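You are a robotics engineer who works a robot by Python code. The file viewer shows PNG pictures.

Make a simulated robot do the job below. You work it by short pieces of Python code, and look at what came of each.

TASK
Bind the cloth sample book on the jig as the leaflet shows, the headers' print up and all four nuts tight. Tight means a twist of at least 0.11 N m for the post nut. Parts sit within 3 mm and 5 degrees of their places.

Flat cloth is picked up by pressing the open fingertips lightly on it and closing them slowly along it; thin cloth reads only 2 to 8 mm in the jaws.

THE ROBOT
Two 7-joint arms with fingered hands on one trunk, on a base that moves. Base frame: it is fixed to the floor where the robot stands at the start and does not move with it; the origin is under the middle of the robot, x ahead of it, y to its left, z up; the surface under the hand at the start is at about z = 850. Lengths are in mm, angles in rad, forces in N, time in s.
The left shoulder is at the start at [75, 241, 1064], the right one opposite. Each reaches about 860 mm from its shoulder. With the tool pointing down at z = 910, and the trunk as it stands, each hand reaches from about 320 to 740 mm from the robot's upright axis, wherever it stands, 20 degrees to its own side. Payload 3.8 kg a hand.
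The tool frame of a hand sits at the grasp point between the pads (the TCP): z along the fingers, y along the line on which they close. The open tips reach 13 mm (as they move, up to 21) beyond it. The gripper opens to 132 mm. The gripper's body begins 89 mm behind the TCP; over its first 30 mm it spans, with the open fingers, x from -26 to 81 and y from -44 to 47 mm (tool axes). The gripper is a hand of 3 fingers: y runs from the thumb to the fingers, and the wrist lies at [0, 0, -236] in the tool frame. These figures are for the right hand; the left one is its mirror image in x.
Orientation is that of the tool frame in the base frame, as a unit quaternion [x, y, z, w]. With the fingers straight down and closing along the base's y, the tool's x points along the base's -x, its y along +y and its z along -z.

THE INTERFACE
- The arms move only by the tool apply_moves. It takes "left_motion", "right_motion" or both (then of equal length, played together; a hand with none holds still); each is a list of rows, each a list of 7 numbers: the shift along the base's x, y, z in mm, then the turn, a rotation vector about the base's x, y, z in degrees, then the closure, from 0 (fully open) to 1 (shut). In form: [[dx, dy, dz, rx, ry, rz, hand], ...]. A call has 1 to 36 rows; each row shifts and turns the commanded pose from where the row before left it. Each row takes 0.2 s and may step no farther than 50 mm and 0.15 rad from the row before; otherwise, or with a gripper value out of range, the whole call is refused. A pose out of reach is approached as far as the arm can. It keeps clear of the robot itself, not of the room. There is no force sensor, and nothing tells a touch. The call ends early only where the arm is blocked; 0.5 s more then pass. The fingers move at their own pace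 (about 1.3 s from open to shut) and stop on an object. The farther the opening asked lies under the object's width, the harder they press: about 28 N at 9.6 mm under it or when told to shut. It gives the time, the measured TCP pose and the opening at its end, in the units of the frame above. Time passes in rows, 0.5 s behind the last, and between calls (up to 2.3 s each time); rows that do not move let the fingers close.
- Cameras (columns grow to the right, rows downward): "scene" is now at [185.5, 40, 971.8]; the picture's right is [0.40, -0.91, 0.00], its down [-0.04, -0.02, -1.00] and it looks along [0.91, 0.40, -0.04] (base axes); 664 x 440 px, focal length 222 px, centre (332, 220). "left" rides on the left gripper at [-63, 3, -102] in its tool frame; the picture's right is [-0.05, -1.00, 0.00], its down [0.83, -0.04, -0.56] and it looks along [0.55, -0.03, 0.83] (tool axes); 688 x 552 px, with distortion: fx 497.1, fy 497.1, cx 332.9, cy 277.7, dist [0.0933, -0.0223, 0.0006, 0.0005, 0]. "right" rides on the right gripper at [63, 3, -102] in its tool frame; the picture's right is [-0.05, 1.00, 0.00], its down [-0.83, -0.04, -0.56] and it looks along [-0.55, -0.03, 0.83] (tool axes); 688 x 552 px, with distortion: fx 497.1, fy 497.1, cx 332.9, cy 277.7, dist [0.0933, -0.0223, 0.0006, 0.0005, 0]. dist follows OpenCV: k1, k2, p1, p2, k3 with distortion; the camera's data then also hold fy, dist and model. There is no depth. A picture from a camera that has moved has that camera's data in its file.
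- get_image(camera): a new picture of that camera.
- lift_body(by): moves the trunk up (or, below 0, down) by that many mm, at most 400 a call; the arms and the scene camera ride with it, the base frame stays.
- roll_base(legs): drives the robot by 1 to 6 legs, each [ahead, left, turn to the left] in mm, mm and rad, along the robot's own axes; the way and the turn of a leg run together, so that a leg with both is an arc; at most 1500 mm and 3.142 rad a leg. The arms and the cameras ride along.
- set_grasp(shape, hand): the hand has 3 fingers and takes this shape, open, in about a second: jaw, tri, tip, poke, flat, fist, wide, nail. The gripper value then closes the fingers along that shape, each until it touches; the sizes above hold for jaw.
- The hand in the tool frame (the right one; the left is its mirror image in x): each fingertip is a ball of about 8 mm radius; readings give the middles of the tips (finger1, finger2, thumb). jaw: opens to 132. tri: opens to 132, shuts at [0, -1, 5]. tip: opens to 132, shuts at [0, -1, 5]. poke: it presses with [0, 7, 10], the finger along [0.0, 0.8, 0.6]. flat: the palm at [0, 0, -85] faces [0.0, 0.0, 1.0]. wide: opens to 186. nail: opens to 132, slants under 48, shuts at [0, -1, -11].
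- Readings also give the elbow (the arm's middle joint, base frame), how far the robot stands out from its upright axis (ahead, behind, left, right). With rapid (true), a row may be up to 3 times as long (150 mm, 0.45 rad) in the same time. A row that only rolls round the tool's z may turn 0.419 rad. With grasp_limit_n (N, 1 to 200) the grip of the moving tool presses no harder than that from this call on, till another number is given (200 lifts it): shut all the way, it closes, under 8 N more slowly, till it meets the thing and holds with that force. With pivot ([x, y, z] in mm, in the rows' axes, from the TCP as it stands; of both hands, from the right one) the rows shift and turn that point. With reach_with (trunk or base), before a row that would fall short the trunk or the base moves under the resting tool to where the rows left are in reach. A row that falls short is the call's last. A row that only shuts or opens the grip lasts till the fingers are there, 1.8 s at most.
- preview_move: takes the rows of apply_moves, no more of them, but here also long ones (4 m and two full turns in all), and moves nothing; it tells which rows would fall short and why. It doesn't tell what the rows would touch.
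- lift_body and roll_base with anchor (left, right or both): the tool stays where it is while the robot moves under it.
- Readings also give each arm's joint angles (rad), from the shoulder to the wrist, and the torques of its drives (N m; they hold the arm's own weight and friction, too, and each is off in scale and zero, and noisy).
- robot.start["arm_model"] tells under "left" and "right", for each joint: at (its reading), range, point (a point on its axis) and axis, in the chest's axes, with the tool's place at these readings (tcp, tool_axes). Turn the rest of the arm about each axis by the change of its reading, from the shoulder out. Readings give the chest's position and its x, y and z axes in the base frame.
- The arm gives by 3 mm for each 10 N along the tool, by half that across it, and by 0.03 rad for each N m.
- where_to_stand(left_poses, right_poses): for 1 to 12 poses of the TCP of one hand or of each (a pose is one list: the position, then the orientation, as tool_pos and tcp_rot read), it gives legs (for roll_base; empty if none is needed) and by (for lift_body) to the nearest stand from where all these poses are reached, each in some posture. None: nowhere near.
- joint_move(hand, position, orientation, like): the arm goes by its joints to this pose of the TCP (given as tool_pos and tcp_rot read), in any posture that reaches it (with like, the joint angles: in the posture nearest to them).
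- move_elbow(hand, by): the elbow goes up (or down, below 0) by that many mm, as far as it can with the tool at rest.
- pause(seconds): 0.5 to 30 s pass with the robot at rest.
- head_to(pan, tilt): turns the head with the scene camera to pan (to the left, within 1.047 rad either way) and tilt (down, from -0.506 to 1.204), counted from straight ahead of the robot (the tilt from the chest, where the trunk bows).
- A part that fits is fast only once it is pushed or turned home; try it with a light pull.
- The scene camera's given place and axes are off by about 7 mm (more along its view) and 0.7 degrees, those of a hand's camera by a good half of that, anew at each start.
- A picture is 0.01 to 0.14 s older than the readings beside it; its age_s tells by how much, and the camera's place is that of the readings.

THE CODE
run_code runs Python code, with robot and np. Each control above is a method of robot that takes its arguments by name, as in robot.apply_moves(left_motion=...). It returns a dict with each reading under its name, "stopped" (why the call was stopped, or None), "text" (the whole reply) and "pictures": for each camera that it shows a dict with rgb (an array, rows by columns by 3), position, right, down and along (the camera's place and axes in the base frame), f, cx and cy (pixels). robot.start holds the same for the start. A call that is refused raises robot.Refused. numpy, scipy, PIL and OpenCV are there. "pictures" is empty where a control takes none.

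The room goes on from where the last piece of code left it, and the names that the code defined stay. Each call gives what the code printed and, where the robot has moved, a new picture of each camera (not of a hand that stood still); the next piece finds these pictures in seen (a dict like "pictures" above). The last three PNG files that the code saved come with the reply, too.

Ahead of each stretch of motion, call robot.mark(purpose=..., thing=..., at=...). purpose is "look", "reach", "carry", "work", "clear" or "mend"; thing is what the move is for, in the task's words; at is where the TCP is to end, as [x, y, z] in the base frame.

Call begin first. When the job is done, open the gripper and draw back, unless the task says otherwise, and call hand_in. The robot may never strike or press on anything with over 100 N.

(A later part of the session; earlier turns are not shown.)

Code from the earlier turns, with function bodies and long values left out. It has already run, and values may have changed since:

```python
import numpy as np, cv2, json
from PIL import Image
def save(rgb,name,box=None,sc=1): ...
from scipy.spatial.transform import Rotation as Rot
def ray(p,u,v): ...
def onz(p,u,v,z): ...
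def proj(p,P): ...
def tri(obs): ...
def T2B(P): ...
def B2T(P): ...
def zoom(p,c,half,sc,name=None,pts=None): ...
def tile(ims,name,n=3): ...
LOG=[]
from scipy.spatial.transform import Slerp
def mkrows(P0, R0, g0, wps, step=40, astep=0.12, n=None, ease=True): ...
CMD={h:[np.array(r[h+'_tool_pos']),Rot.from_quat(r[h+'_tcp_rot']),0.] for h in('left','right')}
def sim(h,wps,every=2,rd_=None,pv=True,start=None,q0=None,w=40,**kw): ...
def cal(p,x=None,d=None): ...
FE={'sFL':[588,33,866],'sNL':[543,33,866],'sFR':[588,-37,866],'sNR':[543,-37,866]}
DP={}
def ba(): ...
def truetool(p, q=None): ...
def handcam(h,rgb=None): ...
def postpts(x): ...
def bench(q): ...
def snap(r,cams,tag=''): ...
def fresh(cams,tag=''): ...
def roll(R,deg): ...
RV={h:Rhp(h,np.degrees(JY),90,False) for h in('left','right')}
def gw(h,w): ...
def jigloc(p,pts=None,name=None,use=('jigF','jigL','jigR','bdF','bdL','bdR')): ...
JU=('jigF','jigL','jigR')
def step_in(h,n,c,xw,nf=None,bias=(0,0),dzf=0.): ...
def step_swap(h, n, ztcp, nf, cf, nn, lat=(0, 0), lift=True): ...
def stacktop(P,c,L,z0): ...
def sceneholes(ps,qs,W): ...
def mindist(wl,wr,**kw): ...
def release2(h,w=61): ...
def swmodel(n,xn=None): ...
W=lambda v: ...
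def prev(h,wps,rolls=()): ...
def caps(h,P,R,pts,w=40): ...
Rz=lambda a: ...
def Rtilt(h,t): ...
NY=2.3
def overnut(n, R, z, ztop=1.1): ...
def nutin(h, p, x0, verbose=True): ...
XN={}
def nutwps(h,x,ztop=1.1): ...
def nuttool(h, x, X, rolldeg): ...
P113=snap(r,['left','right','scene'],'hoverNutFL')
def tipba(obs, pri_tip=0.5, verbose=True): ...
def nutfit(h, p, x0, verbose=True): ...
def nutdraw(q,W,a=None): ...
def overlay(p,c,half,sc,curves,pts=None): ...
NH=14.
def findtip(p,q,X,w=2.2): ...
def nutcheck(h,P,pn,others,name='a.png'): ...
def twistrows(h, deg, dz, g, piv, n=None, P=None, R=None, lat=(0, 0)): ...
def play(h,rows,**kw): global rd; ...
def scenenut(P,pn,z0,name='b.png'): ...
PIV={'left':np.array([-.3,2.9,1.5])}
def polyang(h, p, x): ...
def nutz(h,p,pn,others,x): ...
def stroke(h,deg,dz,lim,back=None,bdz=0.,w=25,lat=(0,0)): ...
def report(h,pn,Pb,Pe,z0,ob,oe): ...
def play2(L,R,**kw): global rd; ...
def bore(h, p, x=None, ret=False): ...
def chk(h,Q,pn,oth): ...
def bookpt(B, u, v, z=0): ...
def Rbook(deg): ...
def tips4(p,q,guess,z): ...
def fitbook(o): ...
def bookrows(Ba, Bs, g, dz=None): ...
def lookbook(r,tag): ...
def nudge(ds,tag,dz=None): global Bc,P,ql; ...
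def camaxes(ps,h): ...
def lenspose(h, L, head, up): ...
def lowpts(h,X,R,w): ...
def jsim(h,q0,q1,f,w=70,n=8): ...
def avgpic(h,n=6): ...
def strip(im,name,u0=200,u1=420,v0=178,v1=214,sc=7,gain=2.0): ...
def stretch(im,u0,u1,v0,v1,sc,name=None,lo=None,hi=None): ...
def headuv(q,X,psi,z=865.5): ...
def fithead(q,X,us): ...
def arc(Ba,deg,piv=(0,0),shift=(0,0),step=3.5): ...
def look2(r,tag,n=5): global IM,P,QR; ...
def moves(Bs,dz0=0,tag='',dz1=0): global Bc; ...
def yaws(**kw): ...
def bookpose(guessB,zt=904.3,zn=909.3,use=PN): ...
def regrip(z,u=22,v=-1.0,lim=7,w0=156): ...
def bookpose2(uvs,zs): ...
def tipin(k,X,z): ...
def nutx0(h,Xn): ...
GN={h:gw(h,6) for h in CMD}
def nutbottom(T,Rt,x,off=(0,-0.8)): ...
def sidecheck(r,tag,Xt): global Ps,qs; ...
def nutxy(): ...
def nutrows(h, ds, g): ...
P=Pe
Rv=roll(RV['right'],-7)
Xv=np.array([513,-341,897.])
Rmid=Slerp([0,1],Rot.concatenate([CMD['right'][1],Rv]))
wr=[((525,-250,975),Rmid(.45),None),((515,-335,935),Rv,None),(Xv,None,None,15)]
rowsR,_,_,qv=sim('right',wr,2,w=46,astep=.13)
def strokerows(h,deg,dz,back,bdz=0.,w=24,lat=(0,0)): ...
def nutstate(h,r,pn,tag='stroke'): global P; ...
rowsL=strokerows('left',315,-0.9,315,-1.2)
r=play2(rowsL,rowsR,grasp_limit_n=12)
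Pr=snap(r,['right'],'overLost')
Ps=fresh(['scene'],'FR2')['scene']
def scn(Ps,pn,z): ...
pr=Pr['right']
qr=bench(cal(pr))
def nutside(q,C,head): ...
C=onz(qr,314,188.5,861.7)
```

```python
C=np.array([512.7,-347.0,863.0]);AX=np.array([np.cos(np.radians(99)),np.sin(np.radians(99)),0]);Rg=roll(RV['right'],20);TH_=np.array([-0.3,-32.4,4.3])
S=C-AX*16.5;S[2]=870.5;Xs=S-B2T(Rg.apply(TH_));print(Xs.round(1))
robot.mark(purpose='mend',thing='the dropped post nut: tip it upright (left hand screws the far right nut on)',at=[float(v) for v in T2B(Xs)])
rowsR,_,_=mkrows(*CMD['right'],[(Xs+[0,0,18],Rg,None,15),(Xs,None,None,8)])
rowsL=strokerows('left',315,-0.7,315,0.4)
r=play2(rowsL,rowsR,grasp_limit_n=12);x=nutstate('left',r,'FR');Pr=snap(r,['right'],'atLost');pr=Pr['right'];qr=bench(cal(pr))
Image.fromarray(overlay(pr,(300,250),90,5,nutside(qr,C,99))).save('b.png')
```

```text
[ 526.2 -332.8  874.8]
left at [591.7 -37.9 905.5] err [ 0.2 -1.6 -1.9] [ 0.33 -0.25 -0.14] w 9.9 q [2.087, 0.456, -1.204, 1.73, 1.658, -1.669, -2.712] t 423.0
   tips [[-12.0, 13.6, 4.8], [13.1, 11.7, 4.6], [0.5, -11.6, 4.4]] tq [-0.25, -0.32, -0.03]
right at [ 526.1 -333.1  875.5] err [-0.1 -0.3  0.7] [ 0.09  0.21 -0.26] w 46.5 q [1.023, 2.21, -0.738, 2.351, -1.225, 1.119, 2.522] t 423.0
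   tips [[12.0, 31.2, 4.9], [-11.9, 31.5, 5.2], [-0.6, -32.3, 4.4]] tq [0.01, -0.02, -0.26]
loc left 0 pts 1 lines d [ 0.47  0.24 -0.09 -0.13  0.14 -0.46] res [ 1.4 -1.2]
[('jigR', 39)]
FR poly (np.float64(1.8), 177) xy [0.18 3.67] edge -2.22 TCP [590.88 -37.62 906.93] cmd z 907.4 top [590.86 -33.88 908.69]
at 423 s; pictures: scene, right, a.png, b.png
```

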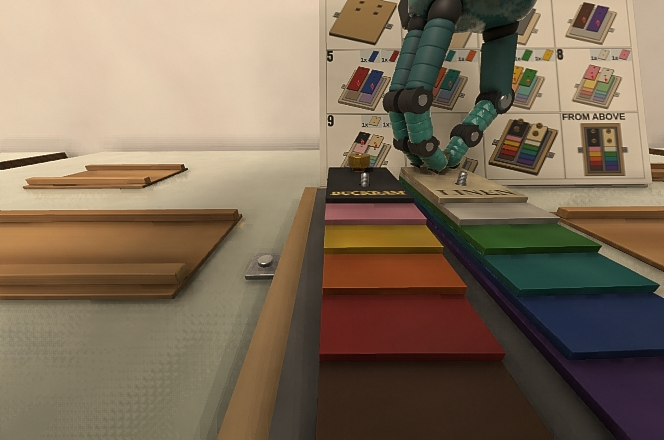

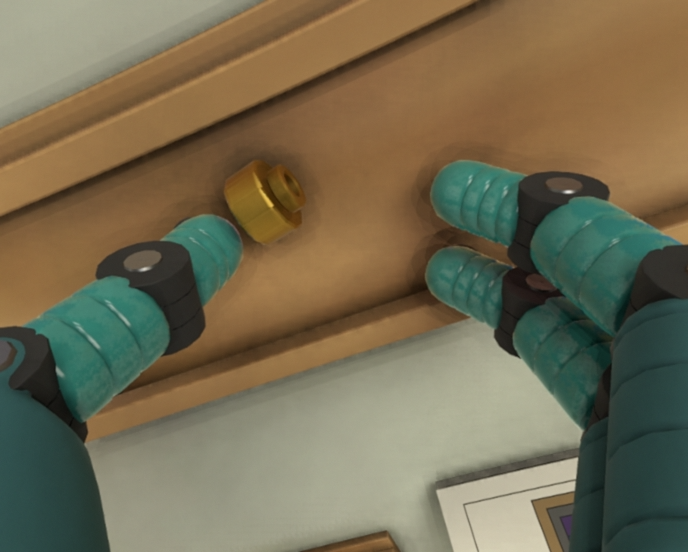

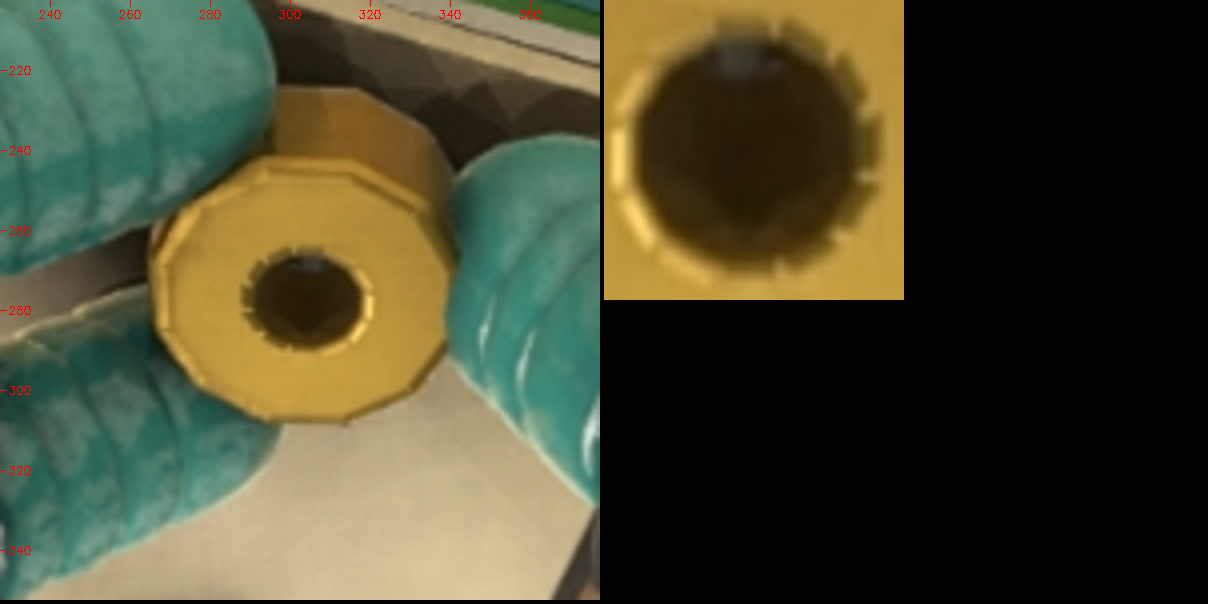

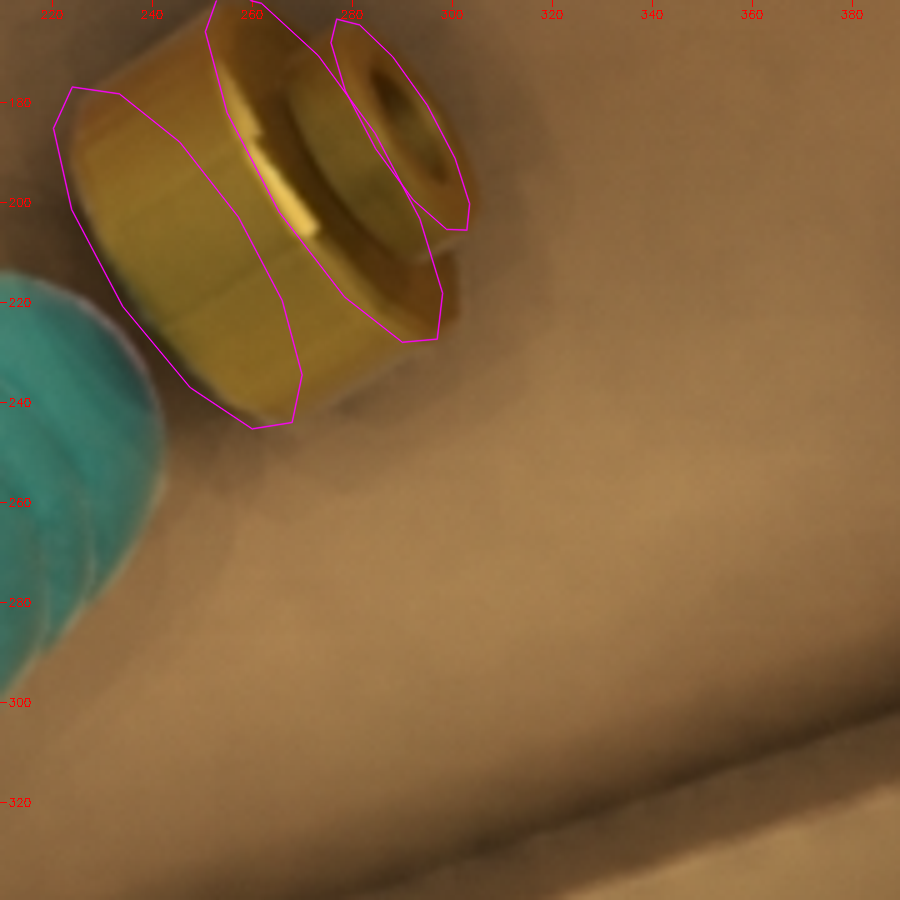

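```python
import inspect
import dis
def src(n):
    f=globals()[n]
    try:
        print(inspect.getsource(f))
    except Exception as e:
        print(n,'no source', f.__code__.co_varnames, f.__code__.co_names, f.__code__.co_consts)
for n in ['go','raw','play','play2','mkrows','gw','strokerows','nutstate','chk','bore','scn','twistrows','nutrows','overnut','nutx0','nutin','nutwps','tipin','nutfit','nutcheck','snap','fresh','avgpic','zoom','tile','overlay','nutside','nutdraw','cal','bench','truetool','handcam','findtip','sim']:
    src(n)
```

```text
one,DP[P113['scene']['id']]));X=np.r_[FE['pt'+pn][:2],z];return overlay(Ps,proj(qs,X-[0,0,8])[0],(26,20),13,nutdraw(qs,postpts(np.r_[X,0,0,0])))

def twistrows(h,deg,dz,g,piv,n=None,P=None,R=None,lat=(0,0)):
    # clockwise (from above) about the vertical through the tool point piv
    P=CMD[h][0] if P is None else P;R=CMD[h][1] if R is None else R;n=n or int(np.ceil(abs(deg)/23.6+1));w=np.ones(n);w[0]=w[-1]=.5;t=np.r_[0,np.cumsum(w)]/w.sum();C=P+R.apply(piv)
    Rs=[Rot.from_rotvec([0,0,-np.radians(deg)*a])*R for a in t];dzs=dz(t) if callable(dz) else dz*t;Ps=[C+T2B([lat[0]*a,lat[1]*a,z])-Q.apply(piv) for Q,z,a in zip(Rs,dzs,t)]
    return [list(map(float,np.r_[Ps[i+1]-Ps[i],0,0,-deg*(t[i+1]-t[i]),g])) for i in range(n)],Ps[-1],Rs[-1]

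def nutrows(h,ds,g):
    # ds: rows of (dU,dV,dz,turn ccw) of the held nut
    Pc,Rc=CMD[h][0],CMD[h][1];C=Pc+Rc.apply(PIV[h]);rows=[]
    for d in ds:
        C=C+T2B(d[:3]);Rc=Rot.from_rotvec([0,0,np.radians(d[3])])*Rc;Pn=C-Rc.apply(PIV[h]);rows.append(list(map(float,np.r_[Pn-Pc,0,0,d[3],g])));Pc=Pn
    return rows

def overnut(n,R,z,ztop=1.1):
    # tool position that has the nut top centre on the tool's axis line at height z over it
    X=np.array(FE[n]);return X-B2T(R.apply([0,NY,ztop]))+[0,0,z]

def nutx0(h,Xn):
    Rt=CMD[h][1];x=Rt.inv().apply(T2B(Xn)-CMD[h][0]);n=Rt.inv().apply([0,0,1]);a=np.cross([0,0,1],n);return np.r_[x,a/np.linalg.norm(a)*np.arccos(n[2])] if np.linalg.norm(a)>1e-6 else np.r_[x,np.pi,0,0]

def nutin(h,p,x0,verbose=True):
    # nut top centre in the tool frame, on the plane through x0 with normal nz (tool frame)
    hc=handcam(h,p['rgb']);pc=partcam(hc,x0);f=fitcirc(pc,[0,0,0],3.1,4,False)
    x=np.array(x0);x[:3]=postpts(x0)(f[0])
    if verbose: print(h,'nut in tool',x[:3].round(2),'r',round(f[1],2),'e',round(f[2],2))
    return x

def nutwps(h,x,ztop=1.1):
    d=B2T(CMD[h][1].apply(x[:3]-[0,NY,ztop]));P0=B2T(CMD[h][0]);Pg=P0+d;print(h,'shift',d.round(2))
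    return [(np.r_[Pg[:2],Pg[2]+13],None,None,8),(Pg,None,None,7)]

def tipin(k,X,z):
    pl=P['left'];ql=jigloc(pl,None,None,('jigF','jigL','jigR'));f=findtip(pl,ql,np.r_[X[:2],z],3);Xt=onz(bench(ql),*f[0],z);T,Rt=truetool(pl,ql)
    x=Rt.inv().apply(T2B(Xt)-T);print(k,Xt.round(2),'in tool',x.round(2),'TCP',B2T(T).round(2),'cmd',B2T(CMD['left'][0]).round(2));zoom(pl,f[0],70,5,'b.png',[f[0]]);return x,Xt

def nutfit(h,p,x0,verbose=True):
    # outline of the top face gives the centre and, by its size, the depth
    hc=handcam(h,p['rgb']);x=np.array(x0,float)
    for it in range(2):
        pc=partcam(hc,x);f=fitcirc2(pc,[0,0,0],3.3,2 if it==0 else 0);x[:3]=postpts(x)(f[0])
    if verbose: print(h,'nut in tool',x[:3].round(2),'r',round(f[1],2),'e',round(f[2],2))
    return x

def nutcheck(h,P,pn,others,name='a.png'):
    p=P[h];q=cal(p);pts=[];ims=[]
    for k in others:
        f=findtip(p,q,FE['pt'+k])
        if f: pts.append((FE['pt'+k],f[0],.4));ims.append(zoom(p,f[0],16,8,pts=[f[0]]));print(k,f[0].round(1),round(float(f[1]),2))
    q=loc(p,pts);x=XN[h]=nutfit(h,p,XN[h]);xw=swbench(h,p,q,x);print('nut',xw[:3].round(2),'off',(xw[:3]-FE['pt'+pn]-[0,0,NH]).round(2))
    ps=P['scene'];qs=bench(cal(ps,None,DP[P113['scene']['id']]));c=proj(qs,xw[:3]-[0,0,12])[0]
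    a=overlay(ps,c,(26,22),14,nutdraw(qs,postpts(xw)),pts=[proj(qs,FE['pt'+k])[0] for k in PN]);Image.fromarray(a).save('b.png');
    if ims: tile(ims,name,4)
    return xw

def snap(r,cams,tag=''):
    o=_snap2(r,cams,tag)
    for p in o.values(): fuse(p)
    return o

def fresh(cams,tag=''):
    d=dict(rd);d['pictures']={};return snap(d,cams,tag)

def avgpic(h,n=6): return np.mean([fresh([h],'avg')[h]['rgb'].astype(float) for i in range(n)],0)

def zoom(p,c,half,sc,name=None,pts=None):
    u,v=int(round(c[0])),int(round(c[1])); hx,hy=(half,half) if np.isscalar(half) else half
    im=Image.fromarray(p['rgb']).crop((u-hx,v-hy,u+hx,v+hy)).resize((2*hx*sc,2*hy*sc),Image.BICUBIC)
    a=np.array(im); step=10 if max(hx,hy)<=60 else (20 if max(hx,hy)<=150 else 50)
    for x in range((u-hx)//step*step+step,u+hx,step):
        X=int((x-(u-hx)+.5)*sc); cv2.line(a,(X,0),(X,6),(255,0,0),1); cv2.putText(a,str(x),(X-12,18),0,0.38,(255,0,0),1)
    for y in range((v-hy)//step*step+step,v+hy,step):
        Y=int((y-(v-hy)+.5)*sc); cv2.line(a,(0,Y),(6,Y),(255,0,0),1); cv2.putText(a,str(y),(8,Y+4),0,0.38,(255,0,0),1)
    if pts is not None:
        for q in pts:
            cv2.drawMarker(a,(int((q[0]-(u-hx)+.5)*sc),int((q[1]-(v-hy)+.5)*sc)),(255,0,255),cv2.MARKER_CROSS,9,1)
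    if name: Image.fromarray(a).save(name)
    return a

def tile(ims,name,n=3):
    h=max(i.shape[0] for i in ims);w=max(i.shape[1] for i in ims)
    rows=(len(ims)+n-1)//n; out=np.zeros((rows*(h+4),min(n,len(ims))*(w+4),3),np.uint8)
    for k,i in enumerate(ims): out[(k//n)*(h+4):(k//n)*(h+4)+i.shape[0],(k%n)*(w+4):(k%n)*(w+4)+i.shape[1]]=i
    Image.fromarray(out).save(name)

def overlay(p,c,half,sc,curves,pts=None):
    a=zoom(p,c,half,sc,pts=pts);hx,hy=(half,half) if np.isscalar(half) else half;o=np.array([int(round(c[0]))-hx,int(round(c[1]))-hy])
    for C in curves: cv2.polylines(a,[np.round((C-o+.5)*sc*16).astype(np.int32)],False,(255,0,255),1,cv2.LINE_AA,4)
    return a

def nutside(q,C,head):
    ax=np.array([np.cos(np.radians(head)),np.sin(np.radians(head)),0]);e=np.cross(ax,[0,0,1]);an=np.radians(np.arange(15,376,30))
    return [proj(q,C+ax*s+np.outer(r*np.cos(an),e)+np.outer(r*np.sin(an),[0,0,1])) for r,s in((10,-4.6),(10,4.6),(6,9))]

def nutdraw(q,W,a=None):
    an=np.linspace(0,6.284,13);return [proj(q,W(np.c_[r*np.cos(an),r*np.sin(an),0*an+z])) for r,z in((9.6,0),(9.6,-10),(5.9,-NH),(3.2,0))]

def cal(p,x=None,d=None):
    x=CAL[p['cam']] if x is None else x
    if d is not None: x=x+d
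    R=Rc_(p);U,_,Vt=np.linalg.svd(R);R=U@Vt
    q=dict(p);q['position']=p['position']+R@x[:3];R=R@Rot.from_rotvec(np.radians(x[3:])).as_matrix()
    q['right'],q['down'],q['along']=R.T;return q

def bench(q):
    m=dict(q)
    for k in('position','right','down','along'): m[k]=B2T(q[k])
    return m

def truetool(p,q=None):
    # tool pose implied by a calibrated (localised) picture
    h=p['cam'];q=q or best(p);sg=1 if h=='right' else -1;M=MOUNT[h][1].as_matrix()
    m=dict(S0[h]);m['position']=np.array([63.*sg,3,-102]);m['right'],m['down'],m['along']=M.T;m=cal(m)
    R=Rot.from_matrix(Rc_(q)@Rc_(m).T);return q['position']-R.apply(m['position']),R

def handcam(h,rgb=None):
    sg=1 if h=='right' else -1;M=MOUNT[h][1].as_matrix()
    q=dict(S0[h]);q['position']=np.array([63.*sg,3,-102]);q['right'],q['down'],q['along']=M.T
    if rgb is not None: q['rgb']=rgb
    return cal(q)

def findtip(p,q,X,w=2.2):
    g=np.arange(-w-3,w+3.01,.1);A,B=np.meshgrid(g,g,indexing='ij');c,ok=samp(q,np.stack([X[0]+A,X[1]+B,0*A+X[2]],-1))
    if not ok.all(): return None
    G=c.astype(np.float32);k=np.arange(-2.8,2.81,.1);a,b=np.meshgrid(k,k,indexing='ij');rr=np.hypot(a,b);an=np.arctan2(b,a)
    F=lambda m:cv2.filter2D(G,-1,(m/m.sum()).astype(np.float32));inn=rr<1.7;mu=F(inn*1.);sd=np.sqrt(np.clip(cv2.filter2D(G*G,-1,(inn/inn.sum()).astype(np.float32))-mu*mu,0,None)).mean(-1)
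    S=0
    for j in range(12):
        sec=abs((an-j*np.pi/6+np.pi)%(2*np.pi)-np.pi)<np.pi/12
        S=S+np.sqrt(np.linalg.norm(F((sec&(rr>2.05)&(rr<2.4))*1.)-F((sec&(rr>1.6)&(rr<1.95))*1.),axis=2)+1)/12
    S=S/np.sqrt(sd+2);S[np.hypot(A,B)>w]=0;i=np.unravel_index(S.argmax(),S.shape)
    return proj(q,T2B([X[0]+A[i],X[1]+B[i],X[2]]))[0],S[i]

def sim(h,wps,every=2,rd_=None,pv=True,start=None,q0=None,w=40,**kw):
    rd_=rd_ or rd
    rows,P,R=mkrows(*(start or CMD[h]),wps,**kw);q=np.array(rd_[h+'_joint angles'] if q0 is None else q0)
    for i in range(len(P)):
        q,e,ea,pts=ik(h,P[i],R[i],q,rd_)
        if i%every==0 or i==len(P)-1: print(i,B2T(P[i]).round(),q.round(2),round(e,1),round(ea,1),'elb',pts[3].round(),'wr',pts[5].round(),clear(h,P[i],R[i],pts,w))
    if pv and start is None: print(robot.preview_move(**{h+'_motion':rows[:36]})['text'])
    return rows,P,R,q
at 423 s; pictures: none, as the robot has not moved
```

```python
P=fresh(['scene','left','right'],'resume')
save(P['scene']['rgb'],'a.png');save(P['left']['rgb'],'b.png');save(P['right']['rgb'],'c.png')
print(FE.keys(), NY, NH, C if 'C' in globals() else None)
```

```text
dict_keys(['sFL', 'sNL', 'sFR', 'sNR', 'yellowF', 'yellowN', 'blueF', 'blueN', 'pinkF', 'pinkN', 'purpleF', 'purpleN', 'orangeF', 'orangeN', 'blackF', 'blackN', 'creamF', 'creamN', 'greenF', 'greenN', 'brownF', 'brownN', 'whiteF', 'whiteN', 'redF', 'redN', 'tealF', 'tealN', 'boardA', 'boardB', 'nutR1', 'nutR2', 'nutL1', 'nutL2', 'headA', 'headB', 'headL', 'tipB', 'tipL', 'tipA', 'headR', 'tipR', 'boardC', 'boardD', 'ptFL', 'ptNL', 'ptFR', 'ptNR', 'jigFL', 'jigFR', 'bdFL', 'bdFR']) 2.3 14.0 [ 512.7 -347.   863. ]
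at 423 s; pictures: a.png, b.png, c.png
```

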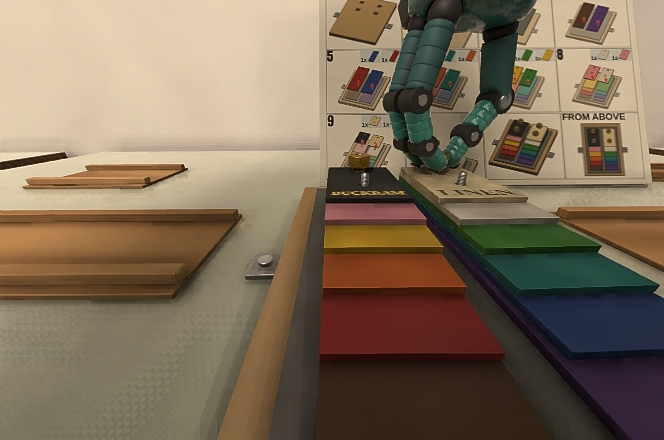

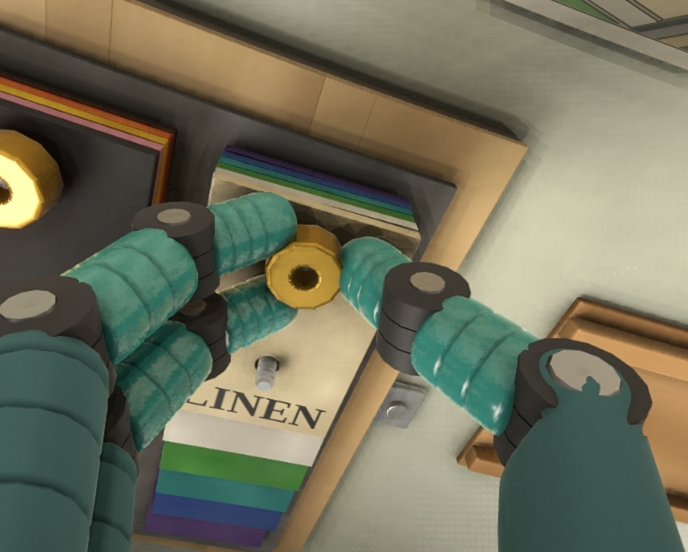

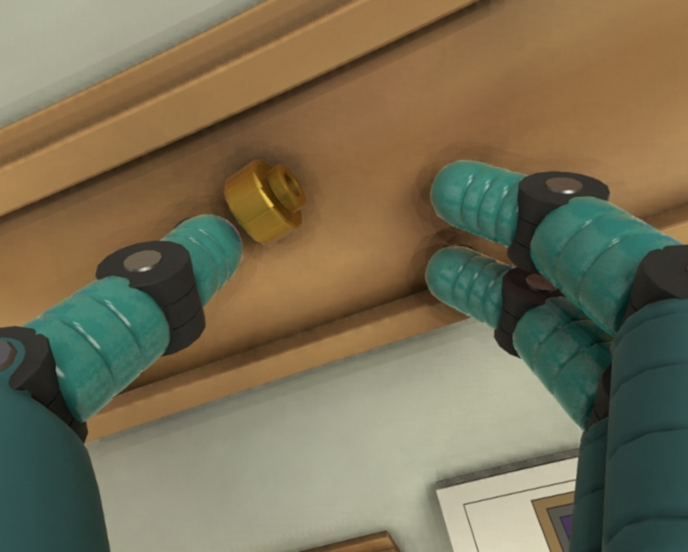

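```python
robot.mark(purpose="work",thing="nut on far right post (turn it on); tip the dropped nut upright",at=[float(v) for v in CMD['left'][0]+[0,0,-.8]])
L=strokerows('left',315,-0.8,315)
g=CMD['right'][2]
R=[list(map(float,np.r_[T2B(AX*a+[0,0,z]),0,0,0,g])) for a,z in((2,0),(2.5,0),(2.5,1.0),(2.5,1.2),(2.2,1.0),(1.3,.4))]
print(len(L),len(R))
r=play2(L,R,grasp_limit_n=12)
nutstate('left',r,'FR')
Pr=snap(r,['right'],'tip');save(Pr['right']['rgb'],'c.png')
```

```text
32 6
left at [591.5 -38.1 905.8] err [ 0.  -1.8 -0.8] [-0.02 -0.23  0.11] w 6.7 q [2.091, 0.457, -1.199, 1.731, 1.658, -1.669, -2.705] t 430.3
   tips [[-11.2, 10.4, 3.9], [11.4, 9.4, 3.8], [0.8, -10.1, 4.1]] tq [-0.02, -0.19, -0.04]
right at [ 525.1 -321.2  878.2] err [ 1.  -1.3 -0.2] [ 0.09  0.21 -0.26] w 46.6 q [1.028, 2.197, -0.698, 2.375, -1.222, 1.143, 2.567] t 430.3
   tips [[12.0, 31.2, 4.9], [-11.9, 31.5, 5.2], [-0.6, -32.3, 4.4]] tq [0.01, -0.06, -0.25]
loc left 0 pts 2 lines d [-0.37  1.52  0.49 -0.1   0.05 -0.18] res [ 0.4 -0.6  0.4 -0.4]
[('jigF', 4), ('jigR', 39)]
FR poly (np.float64(22.6), 96) xy [-0.16  4.51] edge -1.83 TCP [589.49 -37.86 906.84] cmd z 906.6 top [590.68 -32.99 910.25]
at 430 s; pictures: scene, right, left, a.png, c.png
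```

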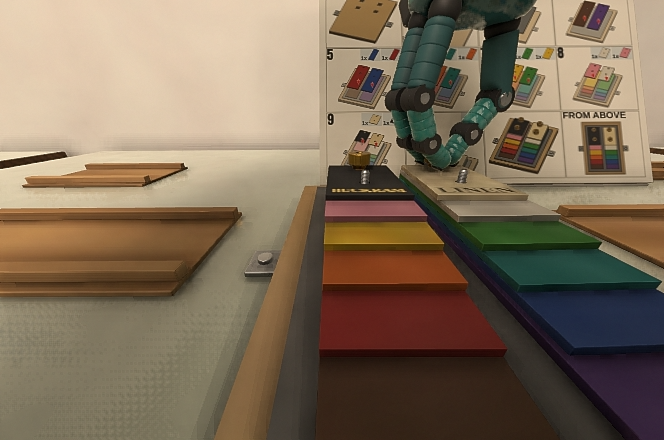

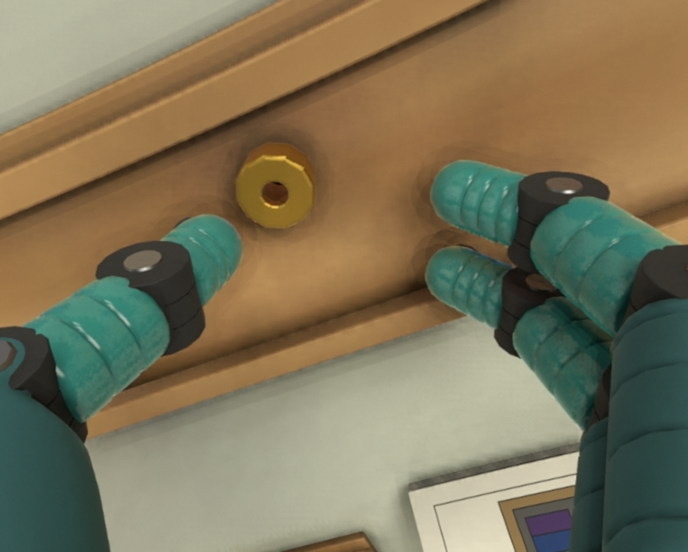

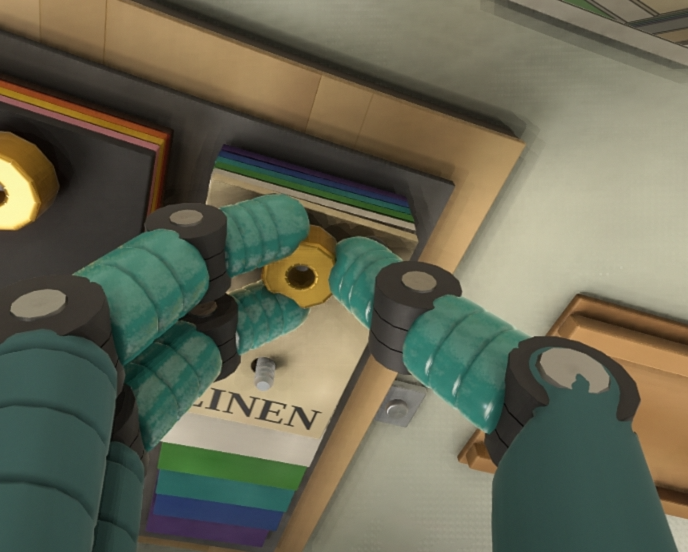

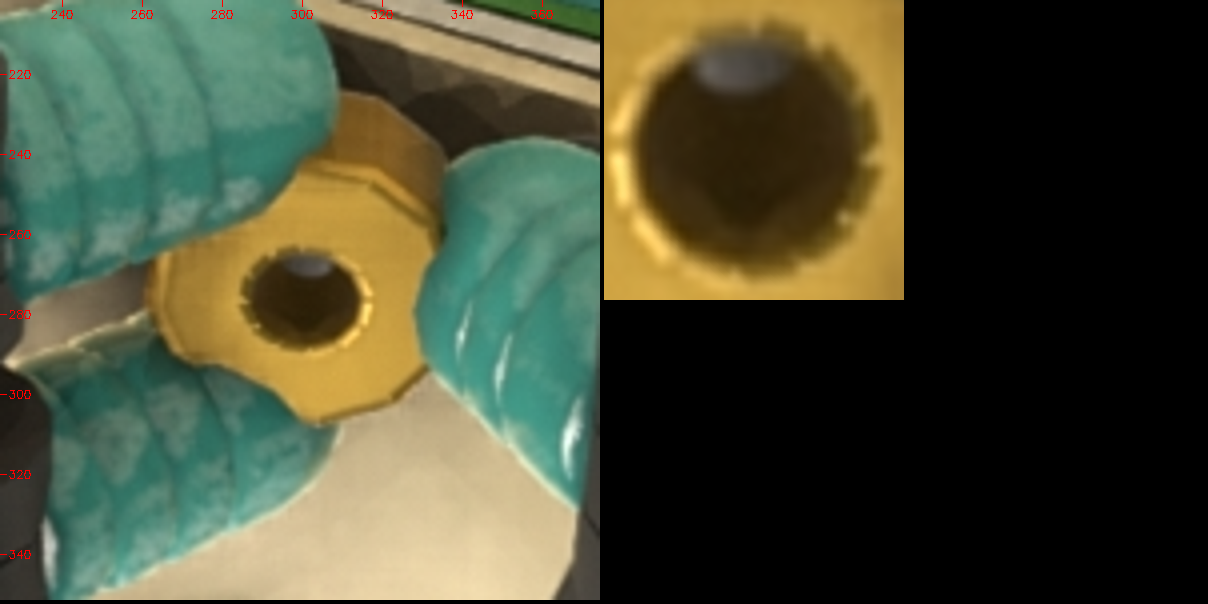

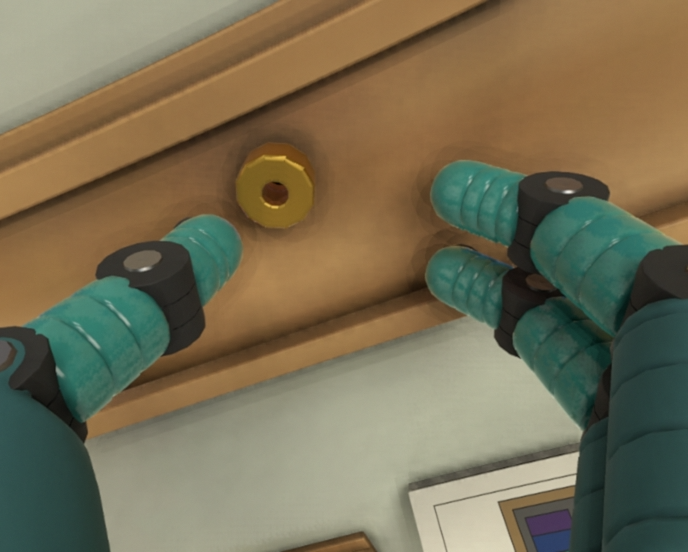

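```python
A=avgpic('scene',8);Ps=dict(fresh(['scene'],'x')['scene']);Ps['rgb']=np.clip(A*1.5,0,255).astype(np.uint8)
qs=bench(cal(Ps,None,DP[P113['scene']['id']]));c=proj(qs,np.r_[FE['ptFR'][:2],903])[0]
zoom(Ps,c,(45,34),12,'a.png')
tile([scn(Ps,'FR',906.5),scn(Ps,'FL',905.2)],'b.png',2)
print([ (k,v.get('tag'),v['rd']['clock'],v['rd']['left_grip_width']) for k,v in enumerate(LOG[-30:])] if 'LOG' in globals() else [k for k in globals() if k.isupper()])
```

```text
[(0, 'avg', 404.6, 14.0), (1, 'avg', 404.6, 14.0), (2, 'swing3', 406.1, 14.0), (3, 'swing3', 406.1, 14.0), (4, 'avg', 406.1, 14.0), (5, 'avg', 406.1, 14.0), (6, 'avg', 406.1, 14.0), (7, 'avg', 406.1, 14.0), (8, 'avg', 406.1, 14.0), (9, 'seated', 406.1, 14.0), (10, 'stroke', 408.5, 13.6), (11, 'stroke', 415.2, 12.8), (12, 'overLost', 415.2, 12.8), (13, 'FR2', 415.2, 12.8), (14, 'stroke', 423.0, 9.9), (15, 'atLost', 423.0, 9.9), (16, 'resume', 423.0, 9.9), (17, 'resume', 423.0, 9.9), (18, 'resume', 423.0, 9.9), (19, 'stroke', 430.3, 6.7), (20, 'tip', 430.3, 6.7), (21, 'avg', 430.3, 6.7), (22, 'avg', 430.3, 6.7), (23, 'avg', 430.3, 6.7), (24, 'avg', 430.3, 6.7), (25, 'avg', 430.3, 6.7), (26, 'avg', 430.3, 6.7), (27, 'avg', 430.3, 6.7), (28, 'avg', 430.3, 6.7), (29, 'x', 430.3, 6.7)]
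at 430 s; pictures: a.png, b.png
```

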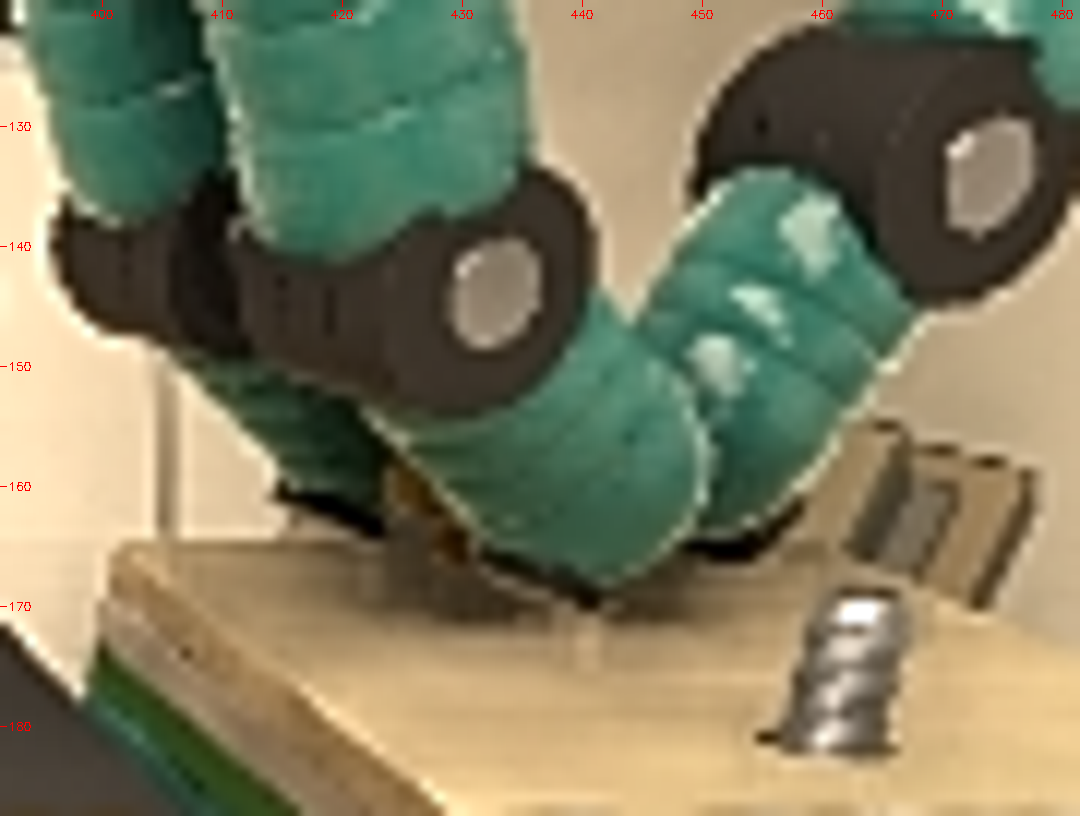

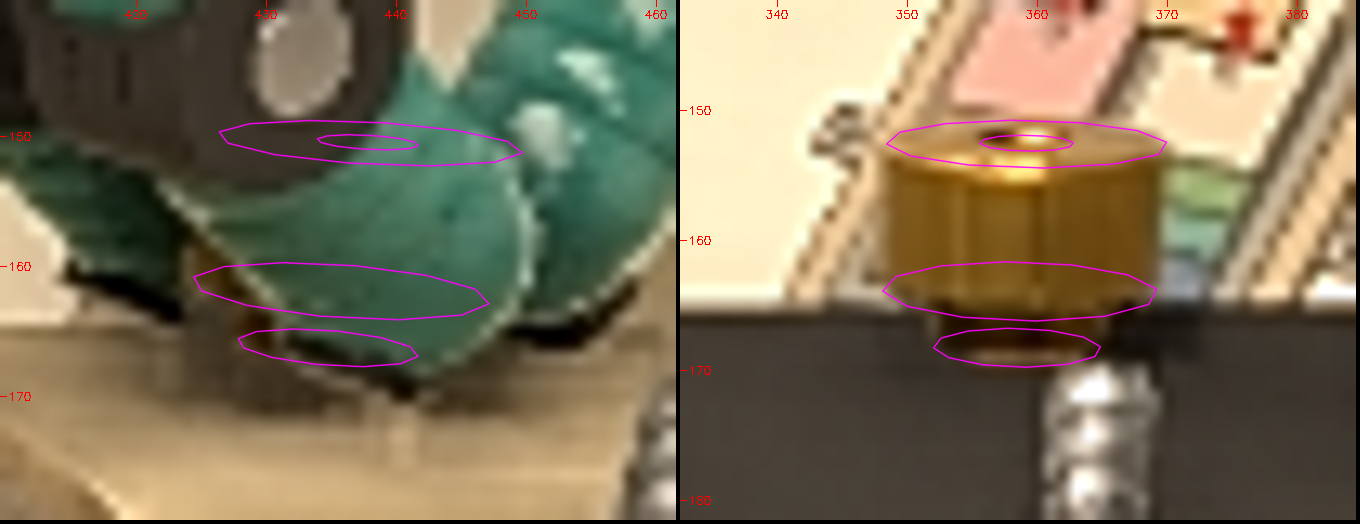

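```python
for k,v in enumerate(LOG):
    t=v['rd']['clock']
    if 235<t<431 and v.get('tag')!='avg' and v['cam']=='left':
        d=v['rd'];print(k,v['tag'],t,'w',d['left_grip_width'],d['left_shape'],B2T(d['left_tool_pos']).round(1),d['left_fingertips'],'q7',d['left_joint angles'][6],d['left_joint torques'][4:])
```

```text
Traceback (most recent call last):
  File "code280", line 2, in <module>
    t=v['rd']['clock']
      ~^^^^^^
KeyError: 'rd'
at 430 s; pictures: none, as the robot has not moved
```

```python
for k,v in enumerate(LOG):
    if 'rd' not in v or 'clock' not in v['rd']: continue
    t=v['rd']['clock']
    if 225<t<431 and v.get('tag')!='avg' and v['cam']=='left':
        d=v['rd'];print(k,v['tag'],t,'w',d['left_grip_width'],d['left_shape'],B2T(d['left_tool_pos']).round(1),d['left_fingertips'],'q7',d['left_joint angles'][6],d['left_joint torques'][4:])
```

```text
[[-12.5, 13.3, 5.3], [12.1, 13.2, 3.2], [-0.2, -11.8, 3.0]] q7 -2.684 [0.06, -0.36, -0.06]
310 back 264.8 w 25.0 wide [589.6  33.3 907.1] [[-11.5, 20.4, 5.0], [11.7, 21.5, 4.9], [0.6, -20.6, 4.1]] q7 2.7 [-0.03, -0.06, -0.05]
312 stroke 269.9 w 10.3 wide [593.9  33.6 905.3] [[-11.9, 13.1, 4.9], [12.1, 12.5, 4.7], [-0.6, -11.7, 4.1]] q7 -2.005 [0.14, 0.24, 0.06]
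316 lost 269.9 w 10.3 wide [593.9  33.6 905.3] [[-11.9, 13.1, 4.9], [12.1, 12.5, 4.7], [-0.6, -11.7, 4.1]] q7 -2.005 [0.14, 0.24, 0.06]
319 lost2 269.9 w 10.3 wide [593.9  33.6 905.3] [[-11.9, 13.1, 4.9], [12.1, 12.5, 4.7], [-0.6, -11.7, 4.1]] q7 -2.005 [0.14, 0.24, 0.06]
322 FLend 290.3 w 10.6 wide [591.5  31.6 905.5] [[-11.9, 13.1, 4.9], [12.1, 12.5, 4.7], [-0.5, -12.9, 3.9]] q7 -2.608 [0.37, 0.2, 0.0]
325 back 294.1 w 22.8 wide [588.   36.7 906.6] [[-12.2, 19.5, 4.4], [12.3, 19.7, 4.9], [0.2, -21.3, 4.0]] q7 1.302 [-0.04, -0.11, 0.03]
327 stroke 296.5 w 6.8 wide [593.6  38.4 906. ] [[-12.1, 12.2, 4.7], [11.9, 10.6, 5.0], [-0.2, -10.7, 4.1]] q7 -0.552 [0.17, 0.7, -0.04]
329 stroke 298.5 w 6.3 wide [595.1  33.  907. ] [[-12.2, 8.9, 3.0], [11.7, 7.1, 3.4], [-0.2, -8.5, 2.0]] q7 -2.363 [0.73, -0.14, -0.12]
330 back 302.7 w 24.7 wide [591.9  38.  905.8] [[-11.5, 19.5, 4.3], [12.5, 20.6, 4.8], [-0.6, -21.0, 4.0]] q7 -0.284 [0.04, -0.07, -0.05]
331 stroke 305.0 w 0.0 wide [598.9  32.3 906.8] [[-12.0, -6.0, -2.4], [12.2, -5.5, -2.6], [0.3, -3.4, 1.2]] q7 -2.11 [2.56, -1.91, -0.01]
332 open 310.2 w 24.6 wide [605.4  24.4 910.5] [[-11.6, 8.2, 0.0], [12.5, 11.3, 1.0], [-0.1, -22.1, 4.1]] q7 -2.117 [5.82, -6.04, -0.08]
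333 freed 311.5 w 27.8 wide [592.5  34.3 925.6] [[-11.9, 23.7, 5.0], [11.8, 23.0, 5.1], [-0.1, -22.1, 4.1]] q7 -2.112 [0.0, -0.15, -0.05]
335 shifted 313.8 w 25.7 wide [592.4  34.3 925.4] [[-12.2, 19.2, 4.8], [11.5, 20.0, 4.7], [-0.1, -22.1, 4.1]] q7 -2.112 [-0.04, -0.09, 0.02]
336 overBook 318.9 w 162.3 wide [525.6  16.2 896.7] [[-11.7, 89.1, -3.8], [11.8, 89.3, -4.0], [0.3, -89.9, -5.8]] q7 0.798 [-0.08, 0.05, 0.08]
338 atBook 320.0 w 157.4 wide [524.4  17.9 872.6] [[-12.0, 87.7, -2.7], [11.5, 88.5, -3.2], [0.2, -88.6, -4.7]] q7 0.815 [-0.14, 0.1, 0.07]
340 gripBook 321.1 w 147.6 wide [524.   18.1 873.1] [[-12.3, 80.8, 0.9], [11.5, 81.4, 0.7], [-0.5, -82.1, -0.3]] q7 0.817 [-0.09, 0.06, -0.05]
342 slid 323.6 w 145.9 wide [544.6   4.1 873.5] [[-12.3, 80.8, 0.9], [11.5, 81.4, 0.7], [-0.5, -82.1, -0.3]] q7 0.271 [-0.36, 0.1, -0.06]
344 in1 324.7 w 146.3 wide [549.2   1.6 874.6] [[-11.9, 81.0, 2.5], [12.7, 79.6, 0.9], [0.0, -83.1, 0.1]] q7 0.239 [-0.55, 0.12, -0.07]
346 in2 325.9 w 149.3 wide [550.2   0.9 873.5] [[-12.3, 80.9, 1.0], [12.1, 80.7, 0.6], [0.1, -82.7, -1.2]] q7 0.237 [-0.46, 0.49, 0.07]
348 in3 328.6 w 147.7 wide [550.8  -0.9 873.1] [[-11.9, 81.7, 0.8], [12.1, 80.7, 0.6], [0.2, -81.4, -0.3]] q7 0.243 [-0.05, 0.43, 0.0]
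350 backed 332.9 w 166.7 wide [546.8  -1.6 878.8] [[-11.7, 92.3, -6.2], [12.0, 91.7, -7.3], [0.2, -93.6, -8.3]] q7 -0.12 [0.0, -0.01, 0.03]
362 rel 338.1 w 166.8 wide [547.1  -1.6 879.4] [[-11.7, 92.3, -6.2], [12.0, 91.7, -7.3], [0.2, -93.6, -8.3]] q7 -0.122 [-0.02, -0.02, 0.01]
363 gripFar 340.7 w 146.2 wide [593.7  -1.4 876.4] [[-12.5, 80.4, 1.4], [11.6, 80.6, 1.0], [-0.1, -82.5, 0.0]] q7 -0.269 [-0.01, -0.28, 0.04]
365 gripFar 340.7 w 146.2 wide [593.7  -1.4 876.4] [[-12.5, 80.4, 1.4], [11.6, 80.6, 1.0], [-0.1, -82.5, 0.0]] q7 -0.269 [-0.01, -0.28, 0.04]
372 press1 343.1 w 146.9 wide [590.  -13.  874.6] [[-12.5, 80.4, 1.4], [11.6, 80.6, 1.0], [0.2, -81.1, 0.2]] q7 -0.677 [-0.03, -0.41, -0.04]
379 lift1 345.7 w 132.8 wide [590.2   0.5 881.5] [[-11.8, 76.0, 4.4], [12.5, 75.6, 4.1], [-0.5, -76.7, 3.1]] q7 -0.243 [-0.16, -0.07, 0.25]
386 open2 346.7 w 161.4 wide [590.8   0.3 877.5] [[-12.7, 87.5, -4.0], [12.1, 88.1, -4.9], [0.0, -89.0, -5.1]] q7 -0.239 [-0.02, -0.11, 0.02]
393 press2 349.9 w 146.8 wide [585.4 -12.3 875.4] [[-12.4, 81.3, 1.0], [11.9, 81.0, 1.5], [-0.4, -82.3, 0.3]] q7 -0.684 [-0.25, -0.44, -0.18]
400 lowgrip 352.2 w 147.4 wide [585.4 -12.  875.1] [[-12.4, 81.3, 1.0], [11.9, 81.0, 1.5], [-0.4, -82.3, 0.3]] q7 -0.684 [-0.03, -0.17, 0.02]
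405 lift2 354.7 w 146.8 wide [587.1  -0.  878.1] [[-12.4, 81.3, 1.0], [11.9, 81.0, 1.5], [-0.4, -82.3, 0.3]] q7 -0.227 [-0.05, -0.12, 0.11]
412 drag1 356.3 w 145.4 wide [567.5  -8.9 878.9] [[-12.2, 77.8, 2.0], [11.9, 78.9, 3.0], [-0.1, -80.7, -0.1]] q7 -0.159 [0.28, 0.07, 0.06]
419 open3 357.7 w 158.0 wide [568.3  -7.2 872. ] [[-12.5, 86.1, -1.9], [11.8, 87.3, -1.4], [-0.2, -87.9, -4.5]] q7 -0.157 [-0.04, 0.04, 0.02]
424 drag2 362.6 w 144.4 wide [585.3  -2.  875.8] [[-11.8, 81.0, 2.5], [12.0, 80.7, 1.8], [-0.4, -82.0, 0.2]] q7 -0.229 [-0.16, 0.06, 0.0]
431 cw3 365.0 w 146.0 wide [578.  -10.1 875.9] [[-12.1, 83.0, -0.4], [11.8, 82.4, 1.0], [-0.4, -83.3, 0.3]] q7 -0.675 [-0.02, -0.36, -0.2]
438 open4 366.2 w 160.5 wide [580.1  -9.2 875.6] [[-12.0, 87.1, -3.3], [11.5, 87.7, -4.1], [0.2, -89.0, -5.1]] q7 -0.677 [0.04, -0.09, -0.04]
443 circ1 372.3 w 146.5 wide [577.4 -11.  875.6] [[-11.5, 81.0, 0.8], [12.5, 81.2, 0.8], [0.2, -81.0, 0.3]] q7 -0.532 [-0.01, -0.34, -0.08]
450 overFRtip 375.8 w 25.2 wide [560.4 -45.4 920.6] [[-11.9, 17.3, 6.1], [12.8, 17.7, 5.8], [-0.8, -26.4, 3.7]] q7 -0.129 [-0.13, 0.06, 0.03]
455 atFRtip 376.8 w 15.5 wide [561.1 -43.7 912. ] [[-11.5, 15.1, 4.5], [12.2, 14.0, 4.7], [-0.1, -17.5, 2.9]] q7 -0.124 [0.0, 0.07, -0.01]
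457 pinch1 380.8 w 1.1 wide [562.3 -38.4 910.9] [[-12.6, 5.3, 4.9], [12.8, 6.9, 4.9], [0.6, -6.0, 2.6]] q7 -0.93 [0.07, 0.05, -0.01]
464 toNutL2 387.3 w 26.5 wide [833.5 300.4 945.1] [[-12.1, 20.9, 4.8], [12.4, 20.2, 5.1], [-0.2, -22.0, 3.6]] q7 -0.953 [-0.03, 0.04, 0.02]
465 hovNutL2 388.6 w 26.5 wide [921.1 303.1 882.6] [[-12.1, 20.9, 4.8], [12.4, 20.2, 5.1], [-0.2, -22.0, 3.6]] q7 -1.375 [-0.09, 0.07, 0.05]
466 atNutL2 389.9 w 26.6 wide [920.6 302.9 865.2] [[-12.3, 20.0, 4.8], [12.4, 20.2, 5.1], [-0.2, -22.0, 3.6]] q7 -1.354 [-0.03, -0.18, -0.03]
467 liftNutL2 391.5 w 16.8 wide [918.8 302.7 883.9] [[-12.5, 12.3, 3.7], [12.0, 12.3, 3.5], [0.7, -12.6, 1.9]] q7 -1.358 [-0.06, -0.03, -0.02]
468 hovFR 396.0 w 16.1 wide [563.8 -47.1 939.3] [[-12.5, 12.3, 3.7], [12.0, 12.3, 3.5], [0.4, -14.2, 2.2]] q7 2.693 [-0.13, 0.12, -0.04]
470 hovFR 396.0 w 16.1 wide [563.8 -47.1 939.3] [[-12.5, 12.3, 3.7], [12.0, 12.3, 3.5], [0.4, -14.2, 2.2]] q7 2.693 [-0.13, 0.12, -0.04]
476 lowFR 397.2 w 16.1 wide [567.8 -45.1 920.1] [[-12.5, 12.3, 3.7], [12.0, 12.3, 3.5], [-0.2, -13.1, 1.5]] q7 2.693 [0.02, 0.03, -0.04]
481 lowFR2 397.9 w 16.1 wide [565.1 -45.6 918.1] [[-12.5, 12.3, 3.7], [12.0, 12.3, 3.5], [-0.2, -13.1, 1.5]] q7 2.7 [-0.12, 0.1, 0.06]
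486 twFR1 400.0 w 15.8 wide [564.7 -41.9 912.3] [[-12.0, 11.6, 4.0], [12.2, 12.0, 4.4], [-0.3, -14.6, 2.2]] q7 1.004 [0.08, -0.17, 0.02]
491 twFR2 401.3 w 14.7 wide [566.1 -40.5 914. ] [[-12.1, 11.3, 3.0], [12.2, 12.0, 4.4], [-0.4, -14.0, 3.2]] q7 0.391 [0.14, -0.17, -0.02]
498 swing1 403.4 w 14.1 wide [590.4 -31.7 913.8] [[-12.0, 12.6, 4.3], [11.3, 13.1, 4.2], [0.0, -13.2, 3.1]] q7 0.586 [-0.35, -0.21, 0.05]
505 swing2 404.6 w 14.0 wide [596.2 -29.3 913.2] [[-12.0, 12.6, 4.3], [11.3, 13.1, 4.2], [0.0, -13.2, 3.1]] q7 0.644 [-0.36, -0.41, 0.04]
512 swing3 406.1 w 14.0 wide [588.9 -32.8 909.3] [[-12.0, 12.6, 4.3], [11.3, 13.1, 4.2], [0.0, -13.2, 3.1]] q7 0.667 [0.23, -0.1, -0.04]
520 stroke 408.5 w 13.6 wide [593. -38. 909.] [[-12.2, 12.8, 4.6], [11.3, 13.1, 4.2], [0.0, -13.2, 3.1]] q7 -2.707 [-0.12, -0.28, -0.05]
521 stroke 415.2 w 12.8 wide [592.1 -37.6 905.4] [[-12.2, 12.8, 4.6], [11.7, 12.6, 4.4], [0.0, -13.2, 3.1]] q7 -2.71 [-0.42, 0.14, -0.08]
524 stroke 423.0 w 9.9 wide [591.7 -37.9 905.5] [[-12.0, 13.6, 4.8], [13.1, 11.7, 4.6], [0.5, -11.6, 4.4]] q7 -2.712 [-0.25, -0.32, -0.03]
527 resume 423.0 w 9.9 wide [591.7 -37.9 905.5] [[-12.0, 13.6, 4.8], [13.1, 11.7, 4.6], [0.5, -11.6, 4.4]] q7 -2.712 [-0.25, -0.32, -0.03]
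529 stroke 430.3 w 6.7 wide [591.5 -38.1 905.8] [[-11.2, 10.4, 3.9], [11.4, 9.4, 3.8], [0.8, -10.1, 4.1]] q7 -2.705 [-0.02, -0.19, -0.04]
at 430 s; pictures: none, as the robot has not moved
```

```python
ims=[]
for k in (322,327,329,330,331,332,520,521,524,529):
    a=zoom(LOG[k],(305,272),80,2);cv2.putText(a,str(k)+' w%.1f'%LOG[k]['rd']['left_grip_width'],(90,310),0,.7,(255,255,255),2);ims.append(a)
tile(ims,'a.png',4)
for k,v in enumerate(LOG):
    if 'rd' not in v or 'clock' not in v['rd']: continue
    t=v['rd']['clock']
    if 225<t<266 and v.get('tag')!='avg' and v['cam'] in('left','right'):
        d=v['rd'];h=v['cam'];print(k,h,v['tag'],t,'w',d[h+'_grip_width'],d[h+'_shape'],B2T(d[h+'_tool_pos']).round(1),d[h+'_fingertips'],'q7',d[h+'_joint angles'][6])
```

```text
284 left hoverNutFL 227.2 w 9.9 wide [587.2  34.8 935.7] [[-11.9, 12.9, 5.2], [11.7, 13.3, 5.3], [0.1, -13.3, 4.0]] q7 2.719
285 right hoverNutFL 227.2 w 14.3 jaw [ 590.2 -230.6  974.6] [[12.3, 13.3, 4.7], [-11.9, 13.8, 4.3], [0.2, -12.3, 3.3]] q7 -1.777
287 left lowNutFL 228.5 w 9.9 wide [589.1  33.9 917.4] [[-11.9, 12.9, 5.2], [11.7, 13.3, 5.3], [0.1, -13.3, 4.0]] q7 2.717
289 left onFL 229.3 w 9.9 wide [587.7  32.4 912.5] [[-11.9, 12.9, 5.2], [11.7, 13.3, 5.3], [0.1, -13.3, 4.0]] q7 2.719
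291 left twFL1 232.8 w 9.3 wide [592.4  33.8 911.1] [[-11.9, 12.9, 5.2], [11.7, 13.3, 5.3], [0.1, -13.3, 4.0]] q7 -2.683
293 left openFL1 233.9 w 23.7 wide [592.   32.4 910. ] [[-11.6, 20.0, 4.7], [12.5, 20.1, 5.0], [-0.3, -22.3, 4.1]] q7 -2.679
295 left backFL1 237.5 w 24.3 wide [589.7  34.3 910.4] [[-11.6, 20.0, 4.7], [12.5, 20.1, 5.0], [-0.3, -22.3, 4.1]] q7 2.702
297 left twFL2 241.5 w 8.2 wide [593.   33.3 909.3] [[-12.5, 12.9, 4.8], [10.9, 11.1, 4.6], [-0.4, -13.3, 4.0]] q7 -1.998
299 left twFL3 242.4 w 9.0 wide [594.4  33.  909.1] [[-12.5, 12.9, 4.8], [10.9, 11.1, 4.6], [-1.4, -12.1, 3.8]] q7 -2.204
301 right  242.4 w 12.3 jaw [ 590.1 -230.9  974.6] [[11.5, 13.0, 5.1], [-12.0, 13.1, 4.9], [0.1, -12.0, 3.0]] q7 -1.777
302 left back 247.7 w 23.5 wide [589.2  34.1 909.5] [[-12.0, 20.0, 4.4], [12.1, 19.7, 4.6], [0.1, -20.8, 4.3]] q7 2.704
304 left stroke 251.7 w 8.2 wide [591.9  32.7 907.4] [[-11.9, 13.4, 6.3], [11.3, 12.4, 4.8], [-0.1, -13.1, 3.9]] q7 -2.681
306 left back 256.2 w 24.4 wide [589.7  31.8 906.5] [[-11.6, 19.8, 4.2], [11.6, 19.7, 5.5], [0.0, -21.2, 4.2]] q7 2.705
308 left stroke 260.3 w 10.8 wide [593.6  32.4 907.4] [[-12.5, 13.3, 5.3], [12.1, 13.2, 3.2], [-0.2, -11.8, 3.0]] q7 -2.684
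310 left back 264.8 w 25.0 wide [589.6  33.3 907.1] [[-11.5, 20.4, 5.0], [11.7, 21.5, 4.9], [0.6, -20.6, 4.1]] q7 2.7
at 430 s; pictures: a.png
```

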